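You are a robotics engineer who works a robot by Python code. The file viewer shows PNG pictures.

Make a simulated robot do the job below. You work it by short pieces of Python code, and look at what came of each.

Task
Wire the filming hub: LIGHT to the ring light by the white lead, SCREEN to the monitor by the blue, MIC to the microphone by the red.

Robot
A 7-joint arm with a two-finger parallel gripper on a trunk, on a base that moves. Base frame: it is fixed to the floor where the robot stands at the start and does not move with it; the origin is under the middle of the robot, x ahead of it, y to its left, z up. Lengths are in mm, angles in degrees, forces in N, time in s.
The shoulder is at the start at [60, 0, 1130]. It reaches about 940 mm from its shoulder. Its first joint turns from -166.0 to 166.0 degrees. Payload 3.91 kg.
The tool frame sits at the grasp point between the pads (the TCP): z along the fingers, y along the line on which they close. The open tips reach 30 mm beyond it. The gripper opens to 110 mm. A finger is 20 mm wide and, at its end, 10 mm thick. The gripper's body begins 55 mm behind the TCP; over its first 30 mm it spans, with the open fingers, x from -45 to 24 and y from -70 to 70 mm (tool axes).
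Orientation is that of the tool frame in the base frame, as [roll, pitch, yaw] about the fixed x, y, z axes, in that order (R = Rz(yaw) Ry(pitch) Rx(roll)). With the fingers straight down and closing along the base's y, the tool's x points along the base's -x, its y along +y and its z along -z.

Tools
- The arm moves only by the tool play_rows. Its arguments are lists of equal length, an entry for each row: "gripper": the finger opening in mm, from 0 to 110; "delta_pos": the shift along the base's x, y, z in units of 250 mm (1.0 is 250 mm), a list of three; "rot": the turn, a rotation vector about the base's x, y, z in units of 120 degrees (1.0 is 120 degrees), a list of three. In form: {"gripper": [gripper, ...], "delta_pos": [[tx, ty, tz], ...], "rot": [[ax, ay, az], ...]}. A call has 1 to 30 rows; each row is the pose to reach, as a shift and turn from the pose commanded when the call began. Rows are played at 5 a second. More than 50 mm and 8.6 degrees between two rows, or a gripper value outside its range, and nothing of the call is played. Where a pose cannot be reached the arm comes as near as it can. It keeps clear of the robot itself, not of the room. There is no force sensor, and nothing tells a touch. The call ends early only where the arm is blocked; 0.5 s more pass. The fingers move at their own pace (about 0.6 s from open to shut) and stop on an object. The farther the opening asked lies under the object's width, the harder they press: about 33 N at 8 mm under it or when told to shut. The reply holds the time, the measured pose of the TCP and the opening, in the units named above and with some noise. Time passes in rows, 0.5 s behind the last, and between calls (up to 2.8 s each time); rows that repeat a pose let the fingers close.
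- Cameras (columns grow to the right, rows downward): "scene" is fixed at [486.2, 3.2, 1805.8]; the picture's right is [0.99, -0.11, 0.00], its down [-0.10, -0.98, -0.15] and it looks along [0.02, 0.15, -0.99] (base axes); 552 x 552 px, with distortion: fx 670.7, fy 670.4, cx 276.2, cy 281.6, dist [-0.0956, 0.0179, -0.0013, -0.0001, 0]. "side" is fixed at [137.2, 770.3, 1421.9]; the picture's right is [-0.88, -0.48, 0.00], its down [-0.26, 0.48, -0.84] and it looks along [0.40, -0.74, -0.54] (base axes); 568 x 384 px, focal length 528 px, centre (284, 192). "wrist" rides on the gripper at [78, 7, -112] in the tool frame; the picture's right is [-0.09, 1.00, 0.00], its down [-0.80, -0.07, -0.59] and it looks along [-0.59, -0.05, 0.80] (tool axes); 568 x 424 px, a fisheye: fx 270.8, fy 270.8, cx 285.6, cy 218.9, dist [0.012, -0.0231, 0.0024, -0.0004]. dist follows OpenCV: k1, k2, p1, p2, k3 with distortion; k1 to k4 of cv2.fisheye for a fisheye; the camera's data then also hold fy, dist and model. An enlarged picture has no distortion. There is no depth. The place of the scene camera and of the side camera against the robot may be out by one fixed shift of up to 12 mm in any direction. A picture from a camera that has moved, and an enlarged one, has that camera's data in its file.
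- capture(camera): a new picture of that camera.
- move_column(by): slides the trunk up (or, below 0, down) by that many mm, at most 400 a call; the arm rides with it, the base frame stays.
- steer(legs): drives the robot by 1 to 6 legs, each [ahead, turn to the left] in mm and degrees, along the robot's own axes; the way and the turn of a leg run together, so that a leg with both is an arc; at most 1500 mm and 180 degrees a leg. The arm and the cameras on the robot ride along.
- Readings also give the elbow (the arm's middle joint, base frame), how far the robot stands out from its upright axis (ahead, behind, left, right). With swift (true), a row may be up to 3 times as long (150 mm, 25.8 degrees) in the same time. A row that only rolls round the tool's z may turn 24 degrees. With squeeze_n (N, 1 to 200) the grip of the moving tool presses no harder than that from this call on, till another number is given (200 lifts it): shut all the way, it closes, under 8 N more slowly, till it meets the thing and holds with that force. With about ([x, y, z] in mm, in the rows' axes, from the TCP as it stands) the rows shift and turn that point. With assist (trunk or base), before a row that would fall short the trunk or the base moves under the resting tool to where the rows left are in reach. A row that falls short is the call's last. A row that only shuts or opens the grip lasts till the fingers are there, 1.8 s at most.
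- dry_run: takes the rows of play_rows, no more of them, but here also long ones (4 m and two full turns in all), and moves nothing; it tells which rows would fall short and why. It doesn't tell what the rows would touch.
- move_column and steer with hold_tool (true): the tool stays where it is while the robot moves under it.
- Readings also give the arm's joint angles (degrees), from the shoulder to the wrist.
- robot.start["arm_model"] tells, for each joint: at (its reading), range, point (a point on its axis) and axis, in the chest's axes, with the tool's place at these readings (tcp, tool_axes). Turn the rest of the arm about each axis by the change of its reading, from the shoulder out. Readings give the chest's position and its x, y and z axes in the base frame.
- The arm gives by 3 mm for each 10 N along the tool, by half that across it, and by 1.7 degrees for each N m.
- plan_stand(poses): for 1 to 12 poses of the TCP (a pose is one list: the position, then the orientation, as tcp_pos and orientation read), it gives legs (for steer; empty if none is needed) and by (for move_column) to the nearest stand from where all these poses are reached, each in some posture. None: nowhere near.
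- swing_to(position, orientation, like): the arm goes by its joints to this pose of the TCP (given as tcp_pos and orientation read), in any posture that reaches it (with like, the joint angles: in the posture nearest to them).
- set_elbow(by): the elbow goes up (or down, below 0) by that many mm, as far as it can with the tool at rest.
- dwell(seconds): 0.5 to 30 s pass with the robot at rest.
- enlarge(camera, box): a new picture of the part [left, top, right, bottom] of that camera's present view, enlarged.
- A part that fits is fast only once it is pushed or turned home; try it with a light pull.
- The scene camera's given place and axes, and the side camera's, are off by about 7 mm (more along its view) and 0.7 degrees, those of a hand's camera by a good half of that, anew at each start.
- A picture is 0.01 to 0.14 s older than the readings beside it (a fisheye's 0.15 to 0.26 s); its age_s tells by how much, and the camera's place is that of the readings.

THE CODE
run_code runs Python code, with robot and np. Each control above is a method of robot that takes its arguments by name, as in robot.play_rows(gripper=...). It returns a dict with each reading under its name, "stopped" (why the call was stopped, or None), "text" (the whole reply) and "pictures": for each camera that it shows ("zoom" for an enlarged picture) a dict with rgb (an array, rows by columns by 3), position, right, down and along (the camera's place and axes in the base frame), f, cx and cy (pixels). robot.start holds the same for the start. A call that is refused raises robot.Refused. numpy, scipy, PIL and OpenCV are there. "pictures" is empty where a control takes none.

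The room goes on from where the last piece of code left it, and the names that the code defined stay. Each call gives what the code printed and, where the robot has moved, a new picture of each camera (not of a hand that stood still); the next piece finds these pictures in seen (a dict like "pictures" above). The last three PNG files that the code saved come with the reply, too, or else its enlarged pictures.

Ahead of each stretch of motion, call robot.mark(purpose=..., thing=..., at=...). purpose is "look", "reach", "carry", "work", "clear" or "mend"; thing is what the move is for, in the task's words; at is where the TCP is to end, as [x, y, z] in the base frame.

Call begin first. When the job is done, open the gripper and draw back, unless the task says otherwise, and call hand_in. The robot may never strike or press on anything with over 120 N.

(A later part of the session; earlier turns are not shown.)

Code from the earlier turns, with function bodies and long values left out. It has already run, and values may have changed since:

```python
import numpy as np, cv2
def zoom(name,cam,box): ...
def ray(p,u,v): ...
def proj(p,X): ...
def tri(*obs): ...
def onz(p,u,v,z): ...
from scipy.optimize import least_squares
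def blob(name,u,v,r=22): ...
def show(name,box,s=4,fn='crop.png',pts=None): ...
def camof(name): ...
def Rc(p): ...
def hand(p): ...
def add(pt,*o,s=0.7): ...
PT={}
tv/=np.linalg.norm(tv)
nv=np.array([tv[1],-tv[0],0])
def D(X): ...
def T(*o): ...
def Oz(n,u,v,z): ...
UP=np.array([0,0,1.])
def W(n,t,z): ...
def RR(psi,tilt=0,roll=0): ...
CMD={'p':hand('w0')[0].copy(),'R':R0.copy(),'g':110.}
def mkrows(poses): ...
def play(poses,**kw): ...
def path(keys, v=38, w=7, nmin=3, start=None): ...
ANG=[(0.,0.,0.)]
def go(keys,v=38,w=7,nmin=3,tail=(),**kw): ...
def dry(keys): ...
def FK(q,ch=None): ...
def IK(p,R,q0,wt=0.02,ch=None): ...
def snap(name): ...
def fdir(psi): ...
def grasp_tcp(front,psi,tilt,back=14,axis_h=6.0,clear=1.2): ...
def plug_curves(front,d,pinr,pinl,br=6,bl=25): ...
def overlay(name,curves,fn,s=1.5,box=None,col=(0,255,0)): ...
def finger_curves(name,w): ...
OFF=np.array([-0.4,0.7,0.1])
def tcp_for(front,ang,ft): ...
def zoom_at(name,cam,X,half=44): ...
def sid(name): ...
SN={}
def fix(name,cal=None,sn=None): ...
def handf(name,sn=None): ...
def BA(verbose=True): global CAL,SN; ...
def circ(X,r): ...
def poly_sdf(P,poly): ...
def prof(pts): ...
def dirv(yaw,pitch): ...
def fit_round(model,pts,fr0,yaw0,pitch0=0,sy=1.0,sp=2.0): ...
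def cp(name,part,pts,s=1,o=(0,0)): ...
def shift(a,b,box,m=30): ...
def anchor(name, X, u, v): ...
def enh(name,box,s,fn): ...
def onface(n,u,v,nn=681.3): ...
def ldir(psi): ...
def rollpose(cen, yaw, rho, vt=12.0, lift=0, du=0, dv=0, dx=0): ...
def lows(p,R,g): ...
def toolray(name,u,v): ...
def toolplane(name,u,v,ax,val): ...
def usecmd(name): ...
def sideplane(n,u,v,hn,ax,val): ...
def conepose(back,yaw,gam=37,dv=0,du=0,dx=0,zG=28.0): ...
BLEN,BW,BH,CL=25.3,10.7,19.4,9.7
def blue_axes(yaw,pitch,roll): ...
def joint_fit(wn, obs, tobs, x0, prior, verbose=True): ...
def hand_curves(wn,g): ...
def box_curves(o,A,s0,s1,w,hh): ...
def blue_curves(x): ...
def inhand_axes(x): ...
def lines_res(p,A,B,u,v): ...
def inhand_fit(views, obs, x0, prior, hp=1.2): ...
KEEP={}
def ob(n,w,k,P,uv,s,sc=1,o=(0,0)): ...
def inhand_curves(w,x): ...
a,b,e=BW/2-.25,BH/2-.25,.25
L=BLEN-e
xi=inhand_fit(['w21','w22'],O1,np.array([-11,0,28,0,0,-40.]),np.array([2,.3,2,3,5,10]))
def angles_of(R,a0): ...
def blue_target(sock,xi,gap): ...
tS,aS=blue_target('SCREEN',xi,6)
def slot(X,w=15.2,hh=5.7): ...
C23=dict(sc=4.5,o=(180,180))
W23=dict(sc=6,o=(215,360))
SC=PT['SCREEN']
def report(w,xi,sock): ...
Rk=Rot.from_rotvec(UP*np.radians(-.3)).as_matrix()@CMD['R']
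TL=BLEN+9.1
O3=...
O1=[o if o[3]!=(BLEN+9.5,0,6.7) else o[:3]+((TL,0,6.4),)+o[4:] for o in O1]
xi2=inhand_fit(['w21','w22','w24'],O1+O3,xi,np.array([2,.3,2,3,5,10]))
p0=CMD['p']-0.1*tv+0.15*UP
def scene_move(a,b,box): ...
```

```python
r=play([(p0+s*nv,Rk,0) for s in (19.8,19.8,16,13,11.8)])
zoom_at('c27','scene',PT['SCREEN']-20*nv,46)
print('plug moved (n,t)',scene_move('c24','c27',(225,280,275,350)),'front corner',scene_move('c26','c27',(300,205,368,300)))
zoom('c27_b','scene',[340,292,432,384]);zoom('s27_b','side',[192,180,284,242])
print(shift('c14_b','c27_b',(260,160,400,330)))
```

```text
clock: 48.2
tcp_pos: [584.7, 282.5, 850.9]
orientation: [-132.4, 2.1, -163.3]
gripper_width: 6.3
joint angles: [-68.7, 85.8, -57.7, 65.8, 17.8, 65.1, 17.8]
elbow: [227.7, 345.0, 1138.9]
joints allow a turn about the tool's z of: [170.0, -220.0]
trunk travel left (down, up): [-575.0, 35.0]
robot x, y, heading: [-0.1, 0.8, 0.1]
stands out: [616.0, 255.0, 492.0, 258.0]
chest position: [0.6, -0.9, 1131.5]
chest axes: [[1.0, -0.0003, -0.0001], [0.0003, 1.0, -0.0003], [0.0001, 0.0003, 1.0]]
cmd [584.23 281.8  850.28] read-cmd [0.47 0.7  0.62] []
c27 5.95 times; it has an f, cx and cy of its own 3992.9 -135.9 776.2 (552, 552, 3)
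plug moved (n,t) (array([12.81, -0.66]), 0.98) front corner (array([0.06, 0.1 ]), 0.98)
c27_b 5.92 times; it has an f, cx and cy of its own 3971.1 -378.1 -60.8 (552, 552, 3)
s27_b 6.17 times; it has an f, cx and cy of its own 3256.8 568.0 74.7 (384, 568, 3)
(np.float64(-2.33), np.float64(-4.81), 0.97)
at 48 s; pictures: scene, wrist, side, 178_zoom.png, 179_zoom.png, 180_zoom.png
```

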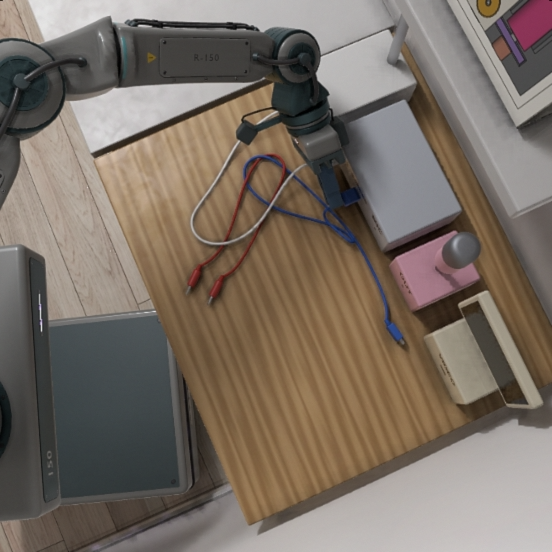

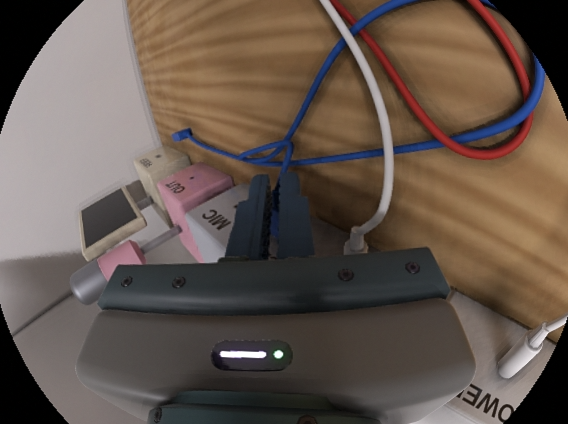

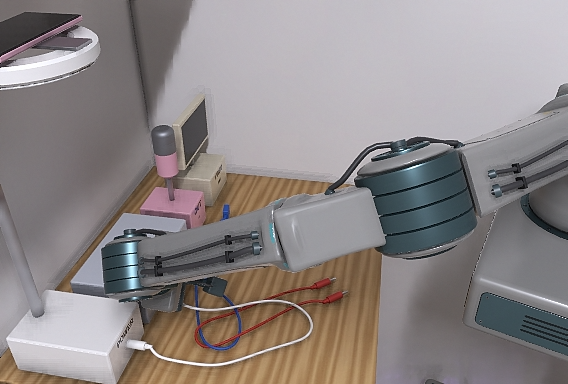

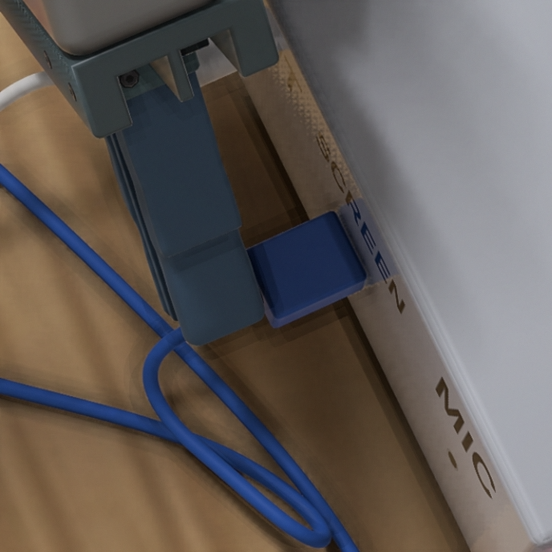

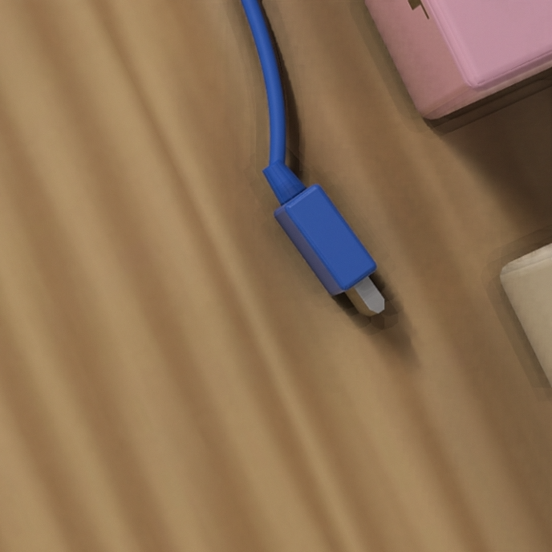

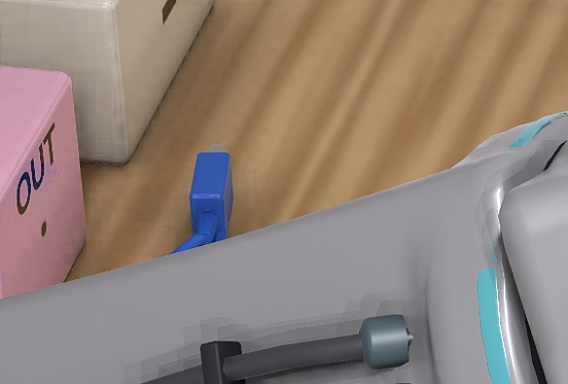

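```python
def fit_blue_desk(obs,x0):
    def res(x):
        A=blue_axes(*x[3:6]);r=[]
        for n,P,u,v,s in obs: r+=list((proj(fix(n),x[:3]+A@np.array(P))[0]-[u,v])/s)
        return np.r_[r,(x-x0)/[9,9,.6,9,1,1]]
    s=least_squares(res,x0,loss='soft_l1');print(s.x,s.fun.round(1));return s.x
xb=fit_blue_desk([('c27_b',(e,a,b),318,184,1),('c27_b',(L,a,b),376,270,1),('c27_b',(L,-a,b),342,291,1.5),('c27_b',(e,-a,b),283,205,1.5),('c27_b',(e,-a,-b),275,214,1),('c27_b',(L,-a,-b),334,296,1.5),('c27_b',(-CL,0,0),272,165,2),
 ('s27_b',(e,a,b),191,197,1.5),('s27_b',(L,a,b),198,153,1),('s27_b',(L,-a,b),230,153,1),('s27_b',(e,-a,b),224,197,1.5)],np.array([651,73,808.2,-63.4,0,0]))
DH=np.array([-0.8,-0.4,-0.7])
def conepose2(xb,gam,want): R=RR(xb[3],0,gam);return xb[:3]-R@np.array(want)-DH-OFF,R
pre,Rp=conepose2(xb,34,(-12.2,-0.4,37));fin,_=conepose2(xb,34,(-11,-0.4,28.3))
pc=CMD['p'].copy();Rk=CMD['R'];ANG[0]=angles_of(Rk,aS);a0=ANG[0]
keys=[(pc-Rk[:,2]*20-3*nv,a0,18),(W(612,30,895),(-4,2,-24),16),(pre-Rp[:,2]*34+14*tv,(xb[3]+6,0,27),12),(pre,(xb[3],0,34),12)]
ps,_=path(keys,v=30,w=7.6);print(len(ps),robot.dry_run(**mkrows(ps))['text'])
def hand_pts(p,R,g):
    P=[[x,y,z] for x in(-24,24) for y in(-56,56) for z in(-55,-105)]+[[-45,y,z] for y in(-15,15) for z in(-60,-92)]+[[x,y,30] for x in(-10,10) for y in(-g/2-10,g/2+10)]+[[x,y,z] for x in(70,105) for y in(-8,28) for z in(-105,-140)]
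    return np.array([D(q) for q in p+np.array(P,float)@R.T])
for p_,R_,g_ in ps[::2]:
    Q=hand_pts(p_,R_,g_);print(D(p_).round(0),'nmax',Q[:,0].max().round(0),'at z',Q[Q[:,0].argmax(),2].round(0),'zmin',Q[:,2].min().round(0))
```

```text
[651.15  73.97 808.01 -62.81   0.68   1.12] [-0.2  0.8 -0.  -2.2  0.4 -0.3  1.   1.6 -0.7 -0.1 -1.8 -0.3  0.5  0.8
 -0.7 -0.4  0.9 -0.6 -0.2  0.3 -1.7  0.2  0.   0.1 -0.3  0.1  0.7  1.1]
20 every row is in reach
[642.  91. 853.] nmax 687.0 at z 884.0 zmin 824.0
[636.  96. 875.] nmax 683.0 at z 930.0 zmin 840.0
[622.  61. 890.] nmax 678.0 at z 959.0 zmin 854.0
[611.  27. 895.] nmax 669.0 at z 975.0 zmin 860.0
[602.  -6. 894.] nmax 662.0 at z 985.0 zmin 861.0
[596. -40. 891.] nmax 654.0 at z 994.0 zmin 860.0
[594. -71. 885.] nmax 646.0 at z 948.0 zmin 853.0
[596. -96. 877.] nmax 639.0 at z 947.0 zmin 844.0
[ 604. -113.  866.] nmax 633.0 at z 847.0 zmin 832.0
[ 619. -122.  843.] nmax 650.0 at z 827.0 zmin 809.0
at 48 s; pictures: scene, wrist, side
```

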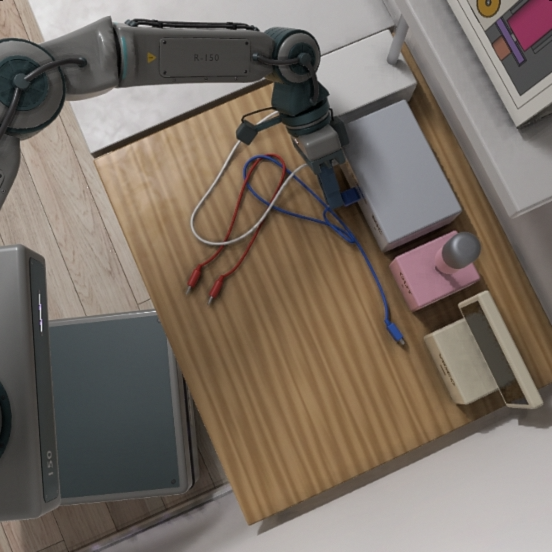

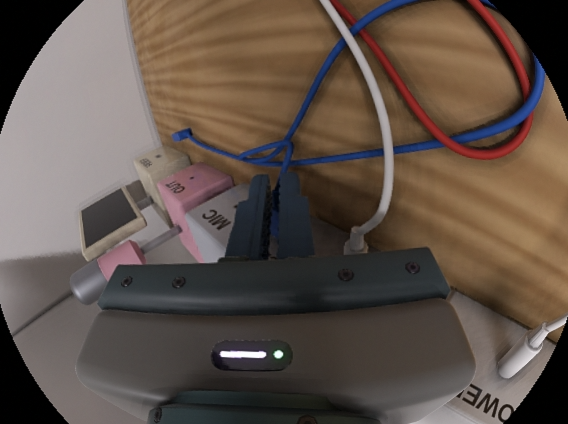

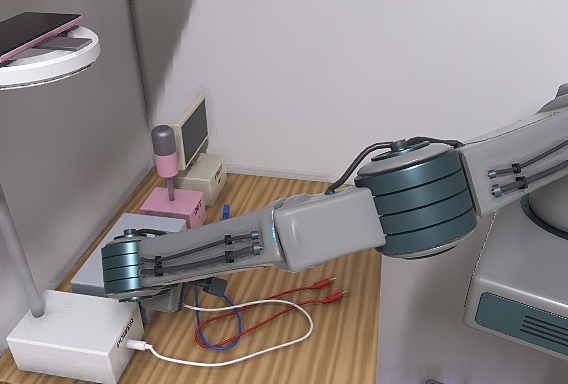

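```python
robot.mark(purpose='clear',thing='blue plug in SCREEN',at=keys[0][0].round(0).tolist())
r=play([(pc,Rk,16)])
robot.mark(purpose='reach',thing='blue lead, second plug',at=fin.round(0).tolist())
r=go(keys,v=30,w=7.6)
snap('w28');usecmd('w28');zoom('w28_z','wrist',[225,140,325,240]);zoom('s28_b','side',[192,172,284,234]);zoom('c28_b','scene',[340,292,432,384]);zoom_at('c28','scene',PT['SCREEN']-20*nv,46)
cu=hand_curves('w28',12)+blue_curves(xb)
overlay('s28_b',cu,'a.png',5,(150,190,310,330));overlay('c28_b',cu,'b.png',3.5,(200,80,410,330));overlay('w28_z',cu,'c.png',1.5)
```

```text
clock: 48.8
tcp_pos: [583.7, 281.3, 850.0]
orientation: [-132.2, 2.2, -163.2]
gripper_width: 15.8
joint angles: [-68.8, 85.8, -57.7, 66.1, 17.8, 64.8, 17.9]
elbow: [226.1, 343.9, 1134.7]
joints allow a turn about the tool's z of: [170.0, -220.0]
trunk travel left (down, up): [-575.0, 35.0]
robot x, y, heading: [-0.3, 0.8, 0.1]
stands out: [616.0, 255.0, 492.0, 258.0]
chest position: [0.4, -0.9, 1131.5]
chest axes: [[1.0, -0.0002, -0.0001], [0.0002, 1.0, -0.0003], [0.0001, 0.0003, 1.0]]
cmd [584.23 281.8  850.28] read-cmd [-0.53 -0.5  -0.28] []
20 rows
clock: 53.3
tcp_pos: [628.2, 75.2, 837.8]
orientation: [146.0, 0.2, 117.2]
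gripper_width: 12.9
joint angles: [-25.4, 57.3, -28.0, 109.8, 123.4, 35.2, -39.9]
elbow: [371.1, 127.9, 1308.9]
joints allow a turn about the tool's z of: [270.0, -180.0]
trunk travel left (down, up): [-575.0, 35.0]
robot x, y, heading: [-0.3, 0.8, 0.1]
stands out: [660.0, 255.0, 259.0, 258.0]
chest position: [0.4, 0.4, 1132.0]
chest axes: [[1.0, 0.0, -0.0001], [0.0, 1.0, 0.0], [0.0001, 0.0, 1.0]]
cmd [628.66  75.22 839.51] read-cmd [-0.46 -0.02 -1.71] []
hand [626.65  74.93 837.52] hand-cmd [-2.02 -0.29 -1.99] rot err [-0.12 -0.12  0.  ] read-hand(tool) [-0.47  1.4   0.61]
w28_z 5.45 times; it has an f, cx and cy of its own 1477.1 345.4 450.1 (568, 568, 3)
s28_b 6.17 times; it has an f, cx and cy of its own 3256.8 568.0 124.1 (384, 568, 3)
c28_b 5.92 times; it has an f, cx and cy of its own 3971.1 -378.1 -60.8 (552, 552, 3)
c28 5.95 times; it has an f, cx and cy of its own 3992.9 -135.9 776.2 (552, 552, 3)
at 53 s; pictures: scene, wrist, side, a.png, b.png, c.png
```

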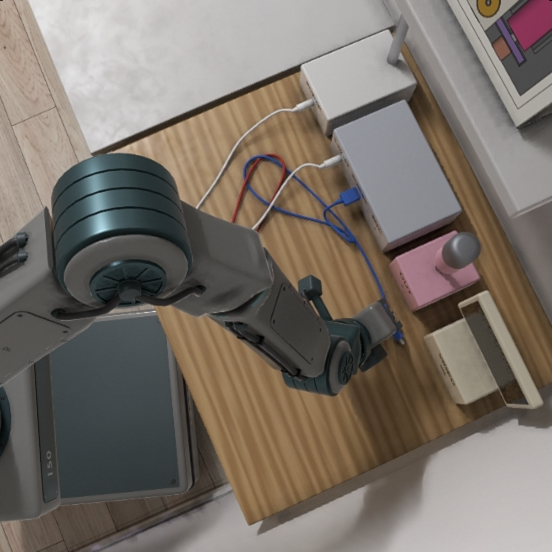

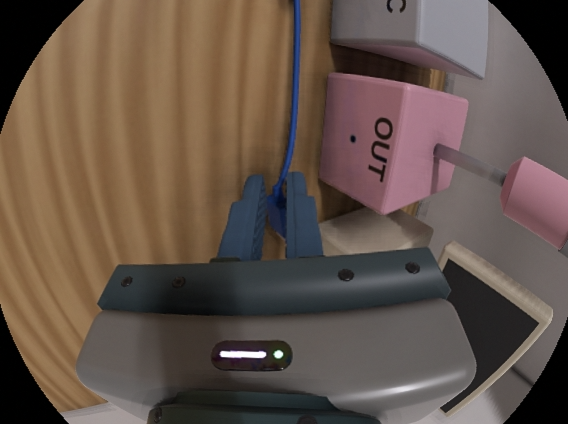

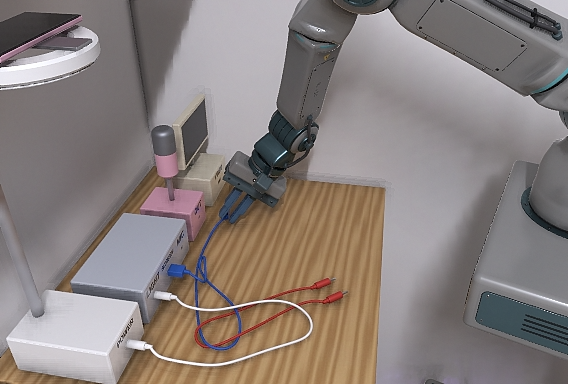

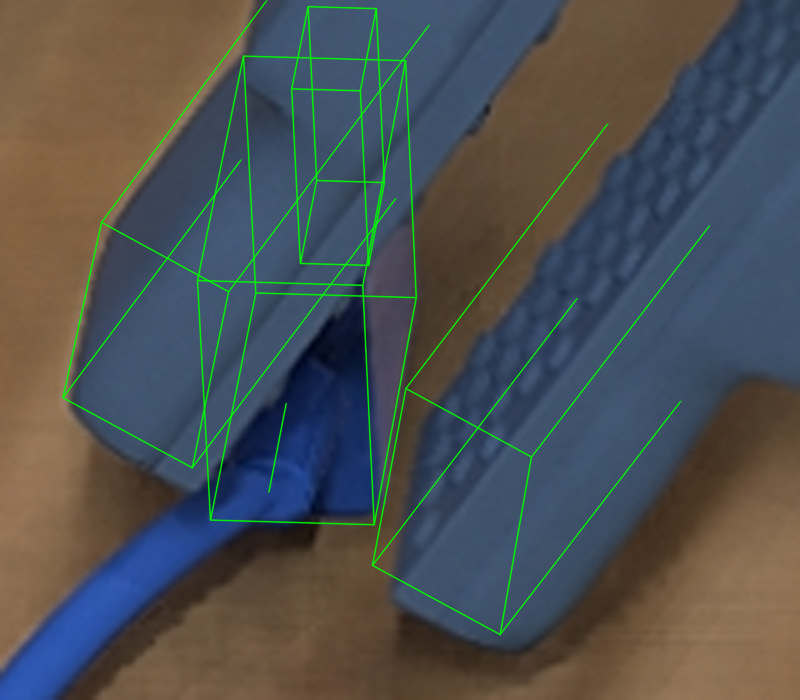

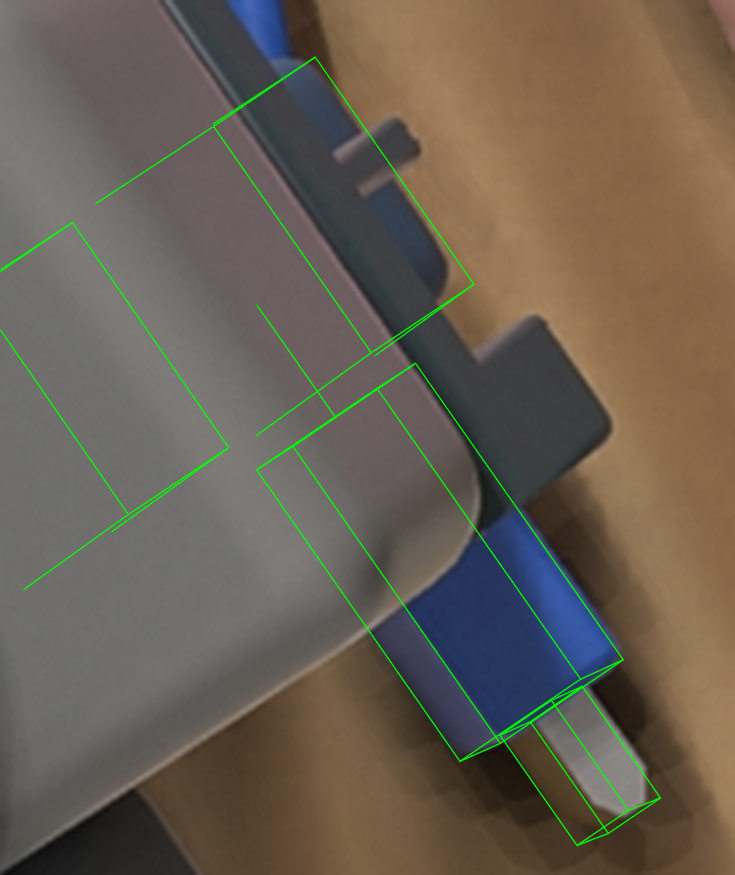

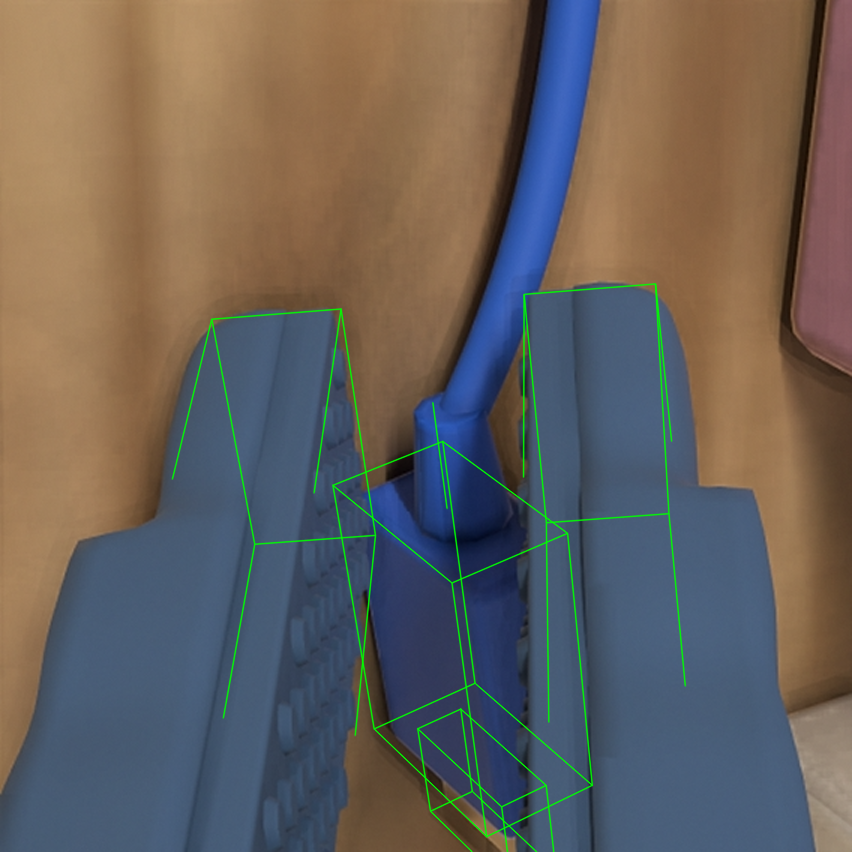

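```python
pc=CMD['p'].copy();Rk=CMD['R'];fin2=fin+0.3*ldir(xb[3])
r=play([(pc+(fin2-pc)*.4,Rk,12),(pc+(fin2-pc)*.8,Rk,12),(fin2,Rk,12),(fin2,Rk,0)])
snap('w29');usecmd('w29');zoom('w29_z','wrist',[230,165,320,255]);zoom('s29_b','side',[192,172,284,234]);zoom('c29_b','scene',[340,292,432,384])
```

```text
clock: 54.5
tcp_pos: [634.1, 76.2, 834.0]
orientation: [145.8, 0.2, 117.3]
gripper_width: 6.3
joint angles: [-25.0, 58.4, -27.7, 108.4, 123.5, 35.2, -39.6]
elbow: [379.9, 126.6, 1303.2]
joints allow a turn about the tool's z of: [270.0, -190.0]
trunk travel left (down, up): [-575.0, 35.0]
robot x, y, heading: [-0.3, 0.8, 0.1]
stands out: [663.0, 255.0, 259.0, 258.0]
chest position: [-0.1, 0.5, 1132.0]
chest axes: [[1.0, 0.0, 0.0004], [0.0, 1.0, -0.0001], [-0.0004, 0.0001, 1.0]]
cmd [633.81  76.51 832.3 ] read-cmd [ 0.29 -0.31  1.7 ] []
hand [631.42  75.46 833.92] hand-cmd [-2.38 -1.05  1.63] rot err [ 0.07 -0.23  0.01] read-hand(tool) [-0.57  2.29  1.47]
w29_z 6.16 times; it has an f, cx and cy of its own 1667.2 352.1 341.1 (568, 568, 3)
s29_b 6.17 times; it has an f, cx and cy of its own 3256.8 568.0 124.1 (384, 568, 3)
c29_b 5.92 times; it has an f, cx and cy of its own 3971.1 -378.1 -60.8 (552, 552, 3)
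at 55 s; pictures: scene, wrist, side, 194_zoom.png, 195_zoom.png, 196_zoom.png
```

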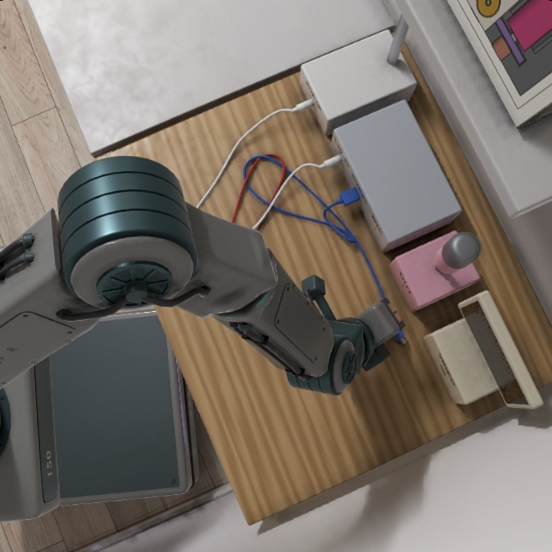

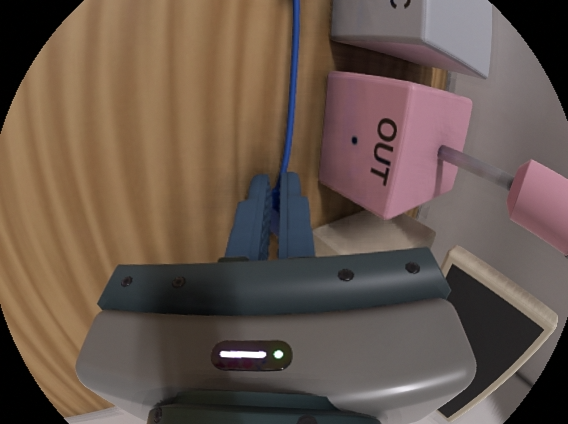

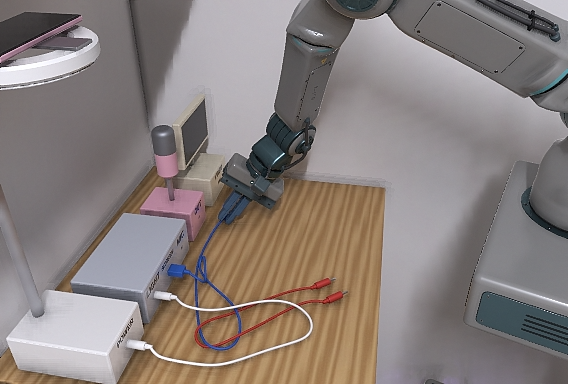

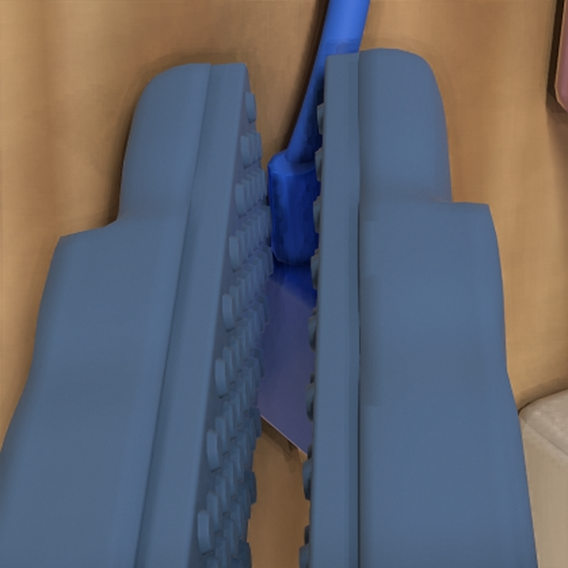

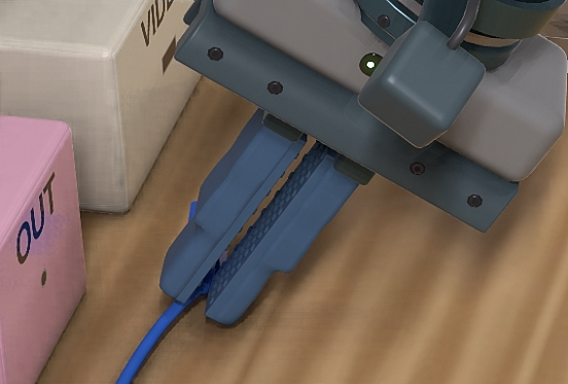

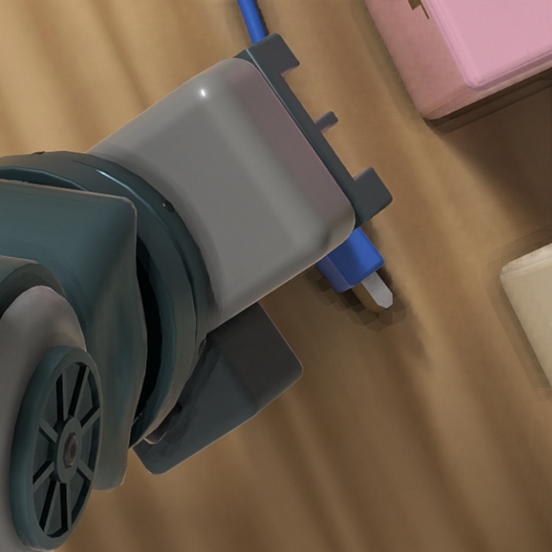

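```python
tV,aV=blue_target('VIDEO',np.array([-11.5,-.2,29,2.3,0,-39.]),6)
robot.mark(purpose='carry',thing='blue lead to the monitor',at=tV.round(0).tolist())
pc=CMD['p'].copy();ANG[0]=(xb[3],0,34);print(D(pc),D(tV),aV)
r=go([(pc+UP*22-5*nv-2*tv,(xb[3]+4,0,31),0),(W(606,-158,876),(-10,0,0),0)],v=28,w=7)
snap('w30');usecmd('w30');zoom('w30_z','wrist',[230,165,320,255])
h,R=handf('w30');X=h+R@np.array([-20,0,28]);zoom_at('s30','side',X,46)
enh('s30',(190,130,410,260),4.5,'a.png');enh('w30_z',(230,130,350,510),2.5,'b.png');enh('c29_b',(300,200,420,330),6,'c.png')
```

```text
[ 626.41 -123.21  832.3 ] [ 627.87 -200.23  847.92] (np.float64(14.348252147171072), np.float64(2.837179466829407), np.float64(-50.94303487471235))
12 rows
clock: 57.2
tcp_pos: [625.1, 37.3, 875.5]
orientation: [-179.8, 0.2, 170.0]
gripper_width: 6.3
joint angles: [-30.5, 60.4, -40.8, 90.3, 49.0, 48.4, -19.9]
elbow: [369.0, 155.0, 1296.3]
joints allow a turn about the tool's z of: [200.0, -230.0]
trunk travel left (down, up): [-575.0, 35.0]
robot x, y, heading: [-0.3, 0.8, 0.1]
stands out: [684.0, 255.0, 260.0, 258.0]
chest position: [0.3, 0.8, 1132.0]
chest axes: [[1.0, 0.0, 0.0], [0.0, 1.0, -0.0004], [0.0, 0.0004, 1.0]]
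cmd [625.16  37.11 876.  ] read-cmd [-0.06  0.19 -0.5 ] []
hand [624.32  37.22 876.3 ] hand-cmd [-0.84  0.11  0.3 ] rot err [-0.25 -0.   -0.14] read-hand(tool) [-0.76  0.22  0.8 ]
w30_z 6.16 times; it has an f, cx and cy of its own 1667.2 352.1 341.1 (568, 568, 3)
s30 6.10 times; it has an f, cx and cy of its own 3215.3 564.4 207.2 (384, 568, 3)
at 57 s; pictures: scene, wrist, side, a.png, b.png, c.png
```

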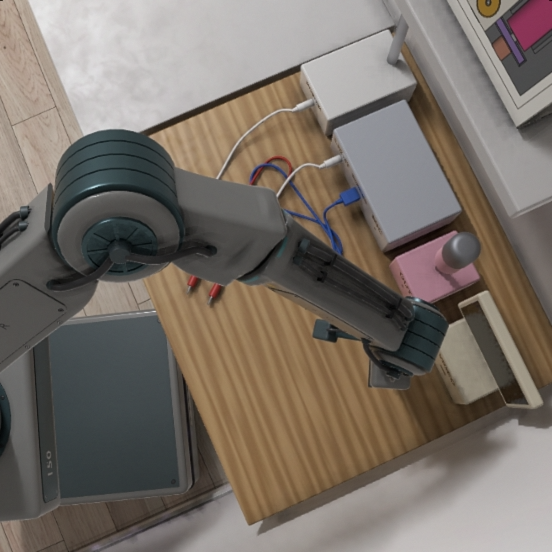

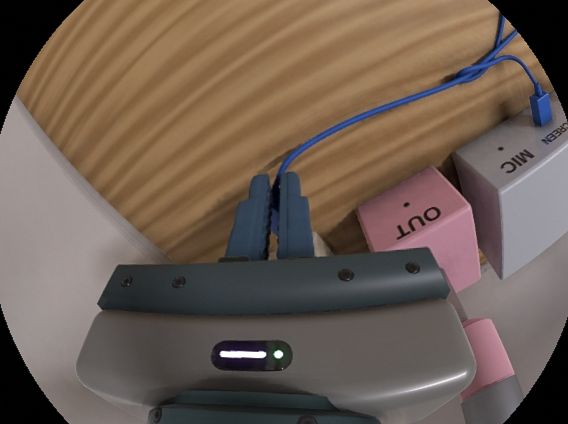

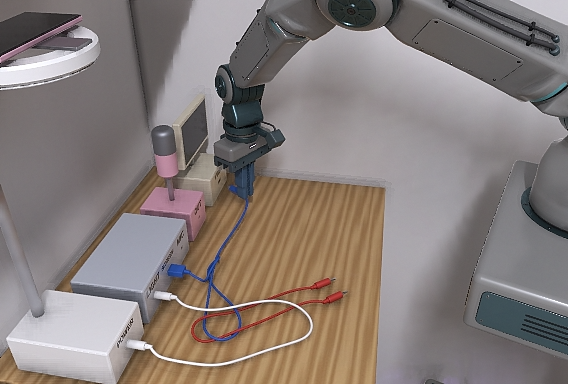

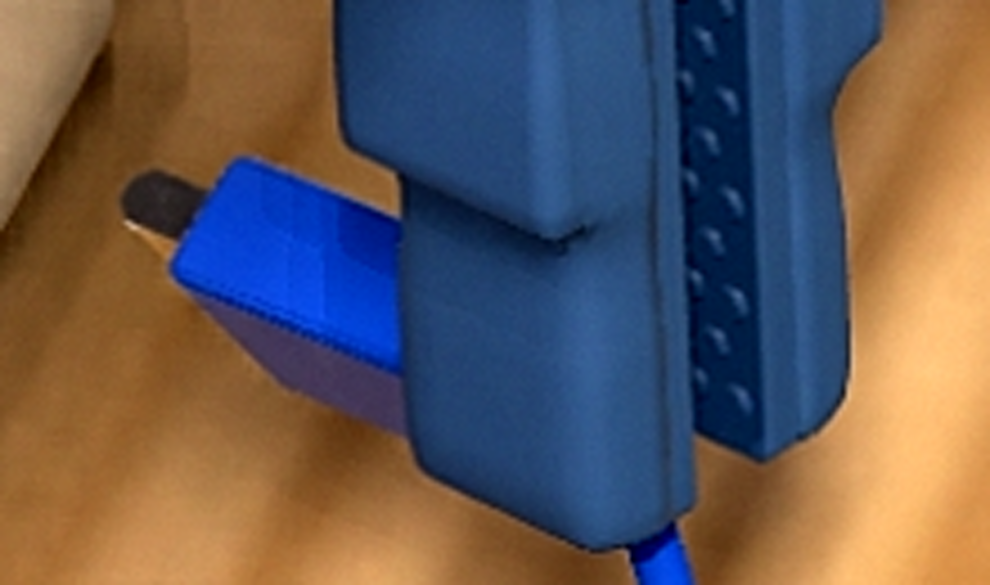

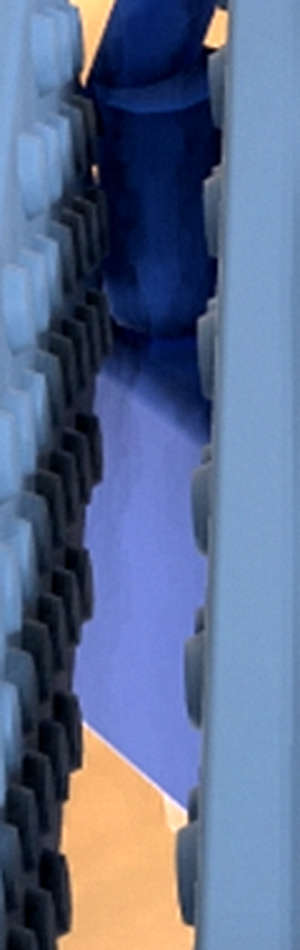

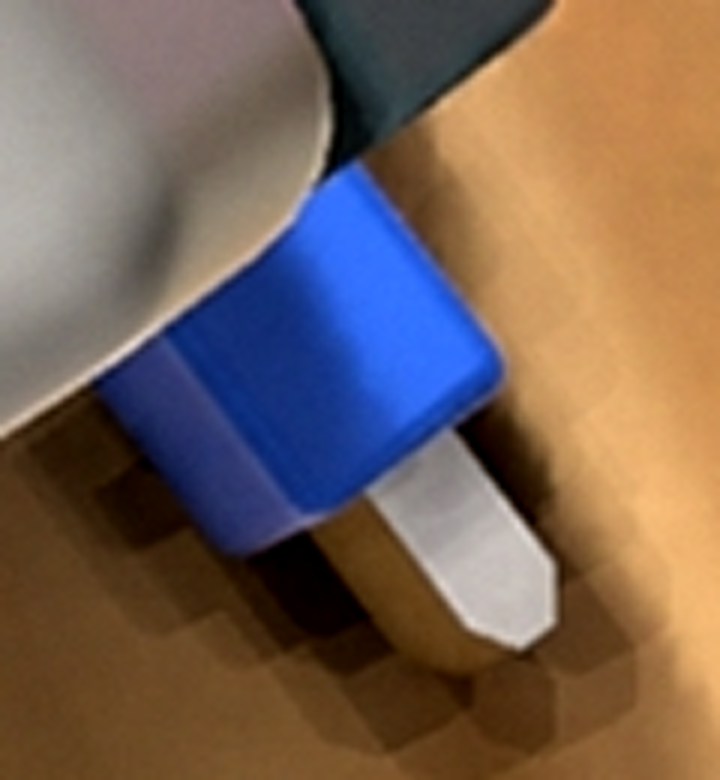

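```python
S30=dict(sc=4.5,o=(190,130));C29=dict(sc=6,o=(300,200));W30=dict(sc=2.5,o=(230,130))
O1=[ob('s30','w30','p',(L,-a,b),(240,154),1.2,**S30),ob('s30','w30','p',(L,a,b),(169,270),1.2,**S30),ob('s30','w30','p',(L,a,-b),(283,385),1.2,**S30),
 ob('s30','w30','p',[(0,-a,b),(L,-a,b)],(400,220),.8,**S30),ob('s30','w30','p',[(0,a,-b),(L,a,-b)],(405,438),.8,**S30),ob('s30','w30','p',(TL,0,6.4),(124,197),2,**S30),
 ob('s30','w30','t',(9.7,-3.75,30),(765,463),1.2,**S30),ob('s30','w30','t',(9.7,3.75,30),(695,508),1.5,**S30),
 ob('c29_b','w29','p',(L,a,b),(508,375),1.2,**C29),ob('c29_b','w29','p',(L,-a,b),(312,520),1.2,**C29),ob('c29_b','w29','p',(L,-a,-b),(232,560),1.2,**C29),ob('c29_b','w29','p',(TL,0,6.4),(540,637),1.5,**C29),
 ob('c29_b','w29','p',[(0,a,b),(L,a,b)],(360,165),.8,**C29),ob('c29_b','w29','p',[(0,-a,-b),(L,-a,-b)],(98,385),.8,**C29),
 ob('s29_b','w29','t',(9.7,-3.75,30),(206,319),1.5),ob('s29_b','w29','t',(9.7,3.75,30),(183,304),1.5),
 ob('w30_z','w30','p',(-CL,0,0),(157,84),3,**W30),ob('w30_z','w30','p',[(L,-a,b),(L,-a,-b)],(85,722),1.5,**W30),ob('w30_z','w30','p',[(L,-a,b),(L,-a,-b)],(186,812),1.5,**W30),
 ob('w30_z','w30','p',[(BLEN,-2.2,-6.9),(BLEN+8,-2.2,-6.9)],(168,815),1,**W30)]
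xi=inhand_fit(['w29','w30'],O1,np.array([-11,0,28.5,0,0,-38.]),np.array([2,.3,2,3,5,10]))
zoom('s30_c','side',[150,235,270,316]);zoom('c30_c','scene',[240,140,380,280]);zoom('w30_c','wrist',[440,20,560,130])
```

```text
x [-10.9   -0.16  29.17   1.85  -0.67 -35.46  -0.21  -0.48  -0.75  -0.08
   0.93  -1.7 ] 
sd [0.36 0.21 0.52 0.39 0.71 0.64 0.33 0.29 0.66 0.79 1.17 0.92]
res [-0.1  0.4  0.1  0.5 -0.6 -0.3  0.3 -0.6  0.2 -0.5  0.2 -0.2  0.2 -0.2
  0.2  0.1  0.5 -0.3 -0.3 -0.2 -0.4  0.  -1.5  0.4 -1.8 -2.1 -0.1  0.5
  0.6  0.2  0.1 -0.3  0. ]
s30_c 4.73 times; it has an f, cx and cy of its own 2496.9 634.3 -203.2 (384, 568, 3)
c30_c 3.92 times; it has an f, cx and cy of its own 2628.4 142.4 558.2 (552, 552, 3)
w30_c 1.19 times; it has an f, cx and cy of its own 322.9 -124.5 692.1 (568, 568, 3)
at 57 s; pictures: 203_zoom.png, 204_zoom.png, 205_zoom.png
```

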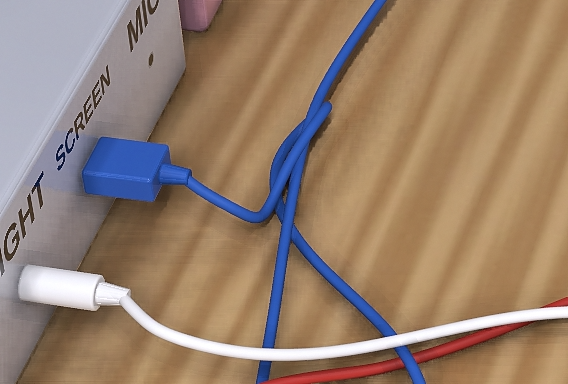

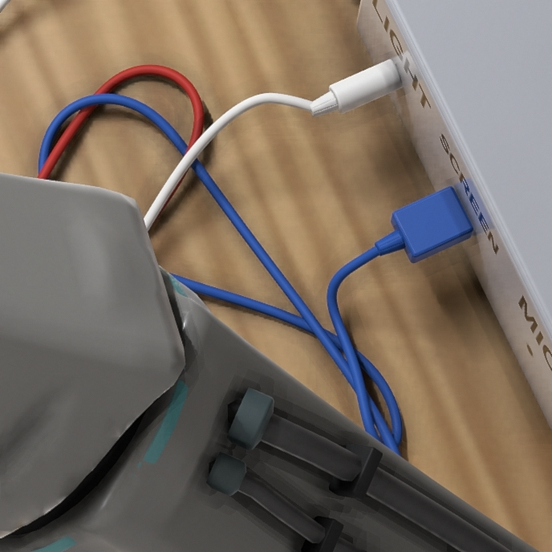

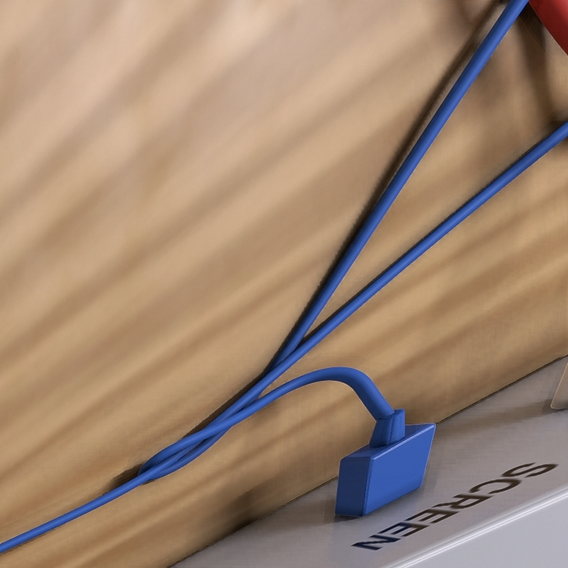

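```python
def blue_target(sock,xi,gap):
    R=blue_axes(18,0,-90)@inhand_axes(xi).T;a_=angles_of(R,(18,0,-48))
    tipt=xi[:3]+inhand_axes(xi)[:,0]*TL
    return PT[sock]-gap*nv-R@tipt-OFF,a_
tV,aV=blue_target('VIDEO',xi,5);tV=tV+UP*1.2-0.8*tv;print(D(tV),aV)
k2=[(tV-16*nv+12*tv+UP*12,(aV[0]-5,aV[1],aV[2]+16),0),(tV-0.5*nv,aV,0)]
ps,_=path(k2,v=26,w=7);ps.append((tV,ps[-1][1],0));print(robot.dry_run(**mkrows(ps))['text'])
for p_,R_,g_ in ps[::2]:
    Q=hand_pts(p_,R_,g_);print(D(p_).round(0),'nmax',Q[:,0].max().round(0),'at z',Q[Q[:,0].argmax(),2].round(0),'zmin',Q[:,2].min().round(0),'tmin',Q[:,1].min().round(0))
robot.mark(purpose='carry',thing='blue lead to the monitor',at=tV.round(0).tolist())
r=play(ps);ANG[0]=aV
snap('w31');usecmd('w31');zoom('w31_z','wrist',[230,165,330,265])
zoom_at('s31','side',PT['VIDEO']-20*nv,46);zoom_at('c31','scene',PT['VIDEO']-20*nv,46)
```

```text
[ 629.53 -200.03  847.82] (np.float64(14.815945274398153), np.float64(3.259447701501125), np.float64(-54.47314988204039))
every row is in reach
[ 606. -159.  876.] nmax 653.0 at z 979.0 zmin 845.0 tmin -219.0
[ 605. -167.  873.] nmax 656.0 at z 962.0 zmin 841.0 tmin -217.0
[ 607. -177.  868.] nmax 660.0 at z 949.0 zmin 836.0 tmin -211.0
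[ 612. -186.  861.] nmax 662.0 at z 930.0 zmin 831.0 tmin -213.0
[ 622. -195.  853.] nmax 668.0 at z 905.0 zmin 825.0 tmin -225.0
[ 629. -200.  848.] nmax 674.0 at z 872.0 zmin 822.0 tmin -230.0
clock: 59.8
tcp_pos: [659.9, 5.5, 849.0]
orientation: [-125.4, 1.8, -162.4]
gripper_width: 6.3
joint angles: [-54.4, 90.7, -66.0, 84.4, 26.0, 37.3, -4.2]
elbow: [307.5, 286.2, 1107.8]
joints allow a turn about the tool's z of: [200.0, -220.0]
trunk travel left (down, up): [-575.0, 35.0]
robot x, y, heading: [-0.3, 0.8, 0.1]
stands out: [690.0, 255.0, 366.0, 258.0]
chest position: [0.1, -0.5, 1129.5]
chest axes: [[1.0, 0.0, 0.0], [0.0, 1.0, -0.0002], [0.0, 0.0002, 1.0]]
cmd [660.53   4.42 847.82] read-cmd [-0.63  1.08  1.18] []
hand [659.11   6.22 848.75] hand-cmd [-1.42  1.81  0.93] rot err [0.01 0.13 0.14] read-hand(tool) [-0.54 -0.73  0.62]
w31_z 5.53 times; it has an f, cx and cy of its own 1497.9 316.3 306.5 (568, 568, 3)
s31 6.17 times; it has an f, cx and cy of its own 3256.8 629.7 259.9 (384, 568, 3)
c31 5.85 times; it has an f, cx and cy of its own 3924.9 -633.1 -277.3 (552, 552, 3)
at 60 s; pictures: scene, wrist, side, 209_zoom.png, 210_zoom.png, 211_zoom.png
```

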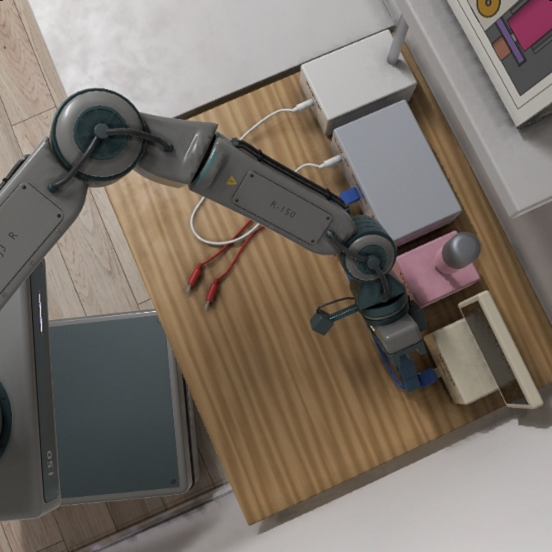

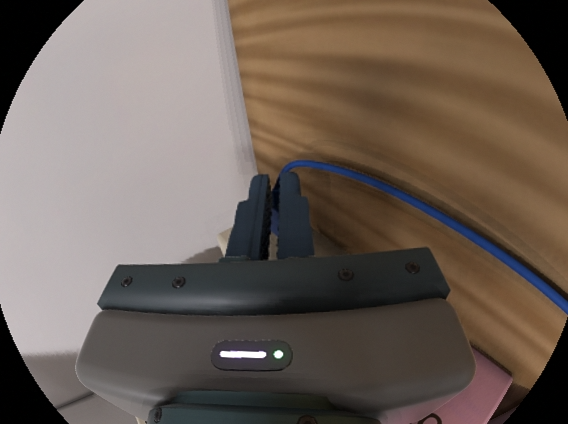

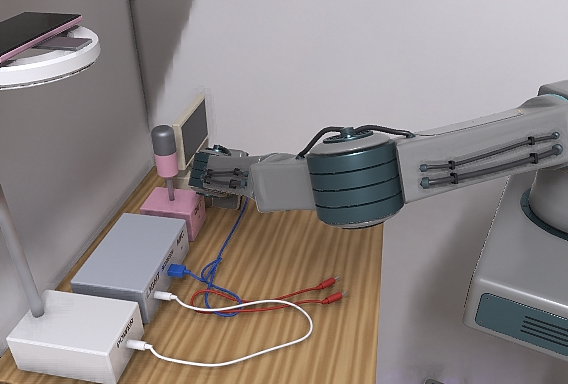

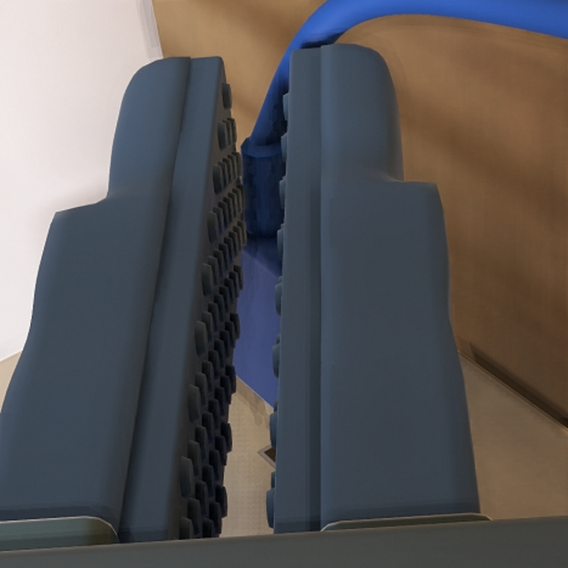

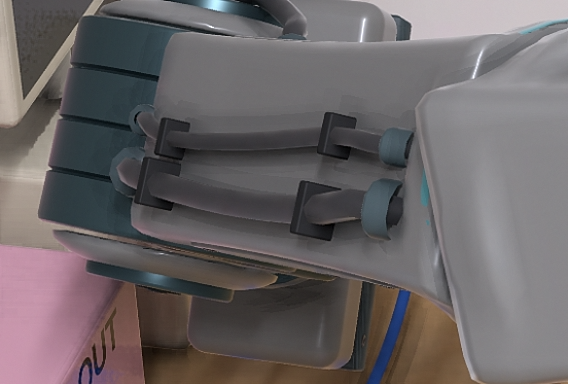

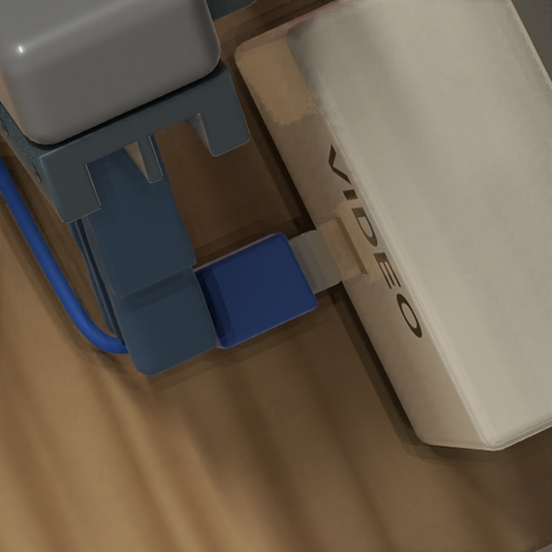

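```python
enh('c31',(180,190,400,370),4.5,'a.png');enh('w31_z',(215,350,305,510),6,'b.png')
print(((proj(fix('c31'),slot(PT['VIDEO'])[:4])-[180,190]+.5)*4.5).round(0))
```

```text
[[718. 121.]
 [844. 378.]
 [818. 379.]
 [693. 124.]]
at 60 s; pictures: a.png, b.png
```

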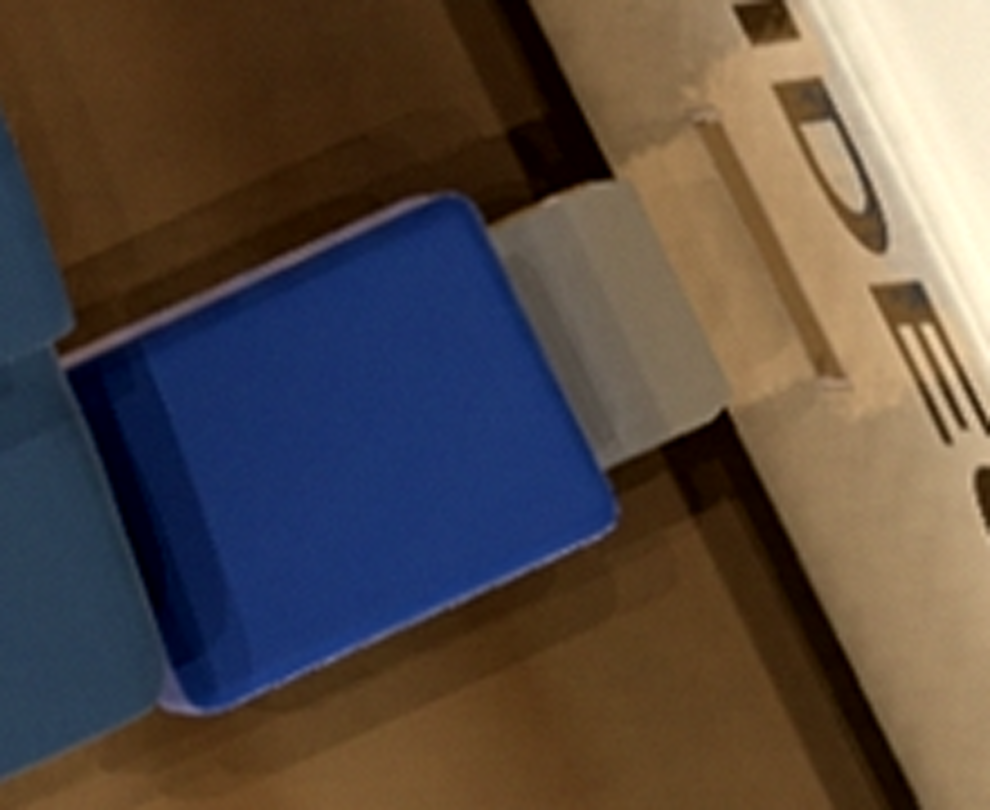

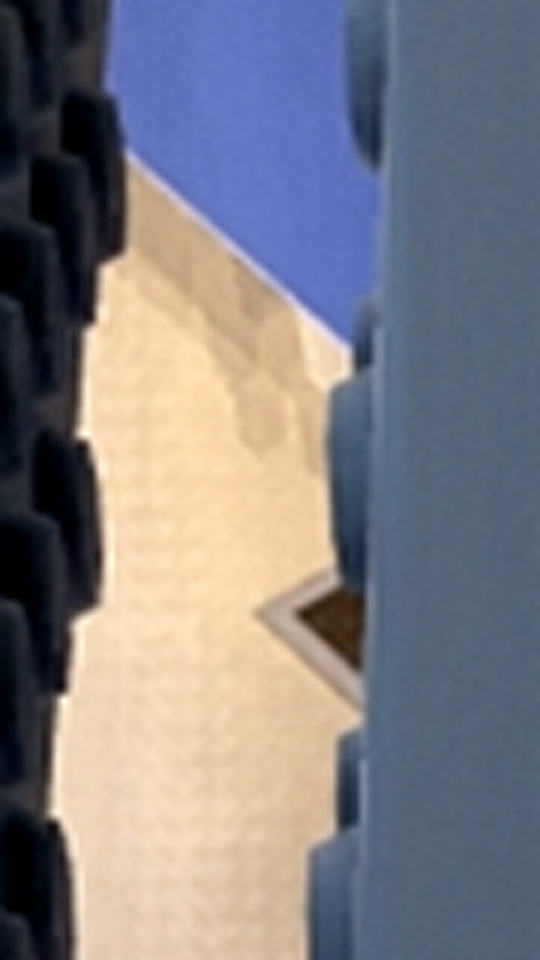

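```python
for w in ('w29','w30'): SN[sid(w)]=KEEP[w]
usecmd('w31');C31=dict(sc=4.5,o=(180,190));W31=dict(sc=6,o=(215,350));SV=PT['VIDEO']
O3=[ob('c31','w31','p',(L,-a,b),(468,194),1,**C31),ob('c31','w31','p',(L,-a,-b),(620,522),1,**C31),ob('c31','w31','p',(e,-a,-b),(200,712),1.5,**C31),
 ob('c31','w31','p',[(0,-a,b),(L,-a,b)],(65,371),.7,**C31),ob('c31','w31','p',[(0,a,b),(L,a,b)],(60,358),.7,**C31),ob('c31','w31','p',[(0,-a,-b),(L,-a,-b)],(400,626),.7,**C31),
 ob('c31','w31','p',(TL,-.6,0),(678,292),1,**C31),
 ob('w31_z','w31','w',SV-7.6*tv+2.85*UP,(295,613),1,**W31),ob('w31_z','w31','p',[(L,-a,b),(L,-a,-b)],(130,153),1.5,**W31),ob('w31_z','w31','p',[(L,-a,b),(L,-a,-b)],(348,345),1.5,**W31),
 ob('w31_z','w31','p',[(BLEN,-2.2,-6.9),(BLEN+8,-2.2,-6.9)],(294,305),.7,**W31),ob('w31_z','w31','p',[(BLEN,-2.2,-6.9),(BLEN+8,-2.2,-6.9)],(309,375),.7,**W31)]
xi2=inhand_fit(['w29','w30','w31'],O1+O3,xi,np.array([2,.3,2,3,5,10]))
tip,er=report('w31',xi2,'VIDEO')
overlay('w31_z',inhand_curves('w31',xi2)+[slot(SV)],'c.png',4,(200,330,400,550));overlay('c31',inhand_curves('w31',xi2)+[slot(SV)],'a.png',4.5,(180,190,400,370))
```

```text
x [-10.85  -0.21  28.94   1.5   -1.85 -35.21  -0.16  -0.42  -0.71  -0.04
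   1.07  -1.58  -0.84   1.34  -1.39] 
sd [0.35 0.18 0.46 0.31 0.56 0.62 0.33 0.29 0.65 0.81 1.2  0.93 0.47 0.27
 0.24]
res [-0.3  0.5  0.   0.6 -0.1  0.3 -0.2 -0.7  0.3 -0.2 -0.1 -0.3 -0.  -0.3
  0.2  0.3  0.6  0.2 -0.6 -0.9 -0.4  0.1 -1.8  0.5 -2.  -2.2 -0.3  0.5
  0.6  0.8 -0.6 -0.3 -1.3  0.3  0.8 -0.8 -1.7  0.3 -2.  -1.7 -1.9  4.6
  0.  -0.8  0.3  0.3 -0.3  0.1  0.4 -0.1]
sock-tip (n,t,z) [ 5.45 -0.19  0.26] turn needed about (n,t,z) [-0.26 -0.4   1.17]
at 60 s; pictures: c.png, a.png
```

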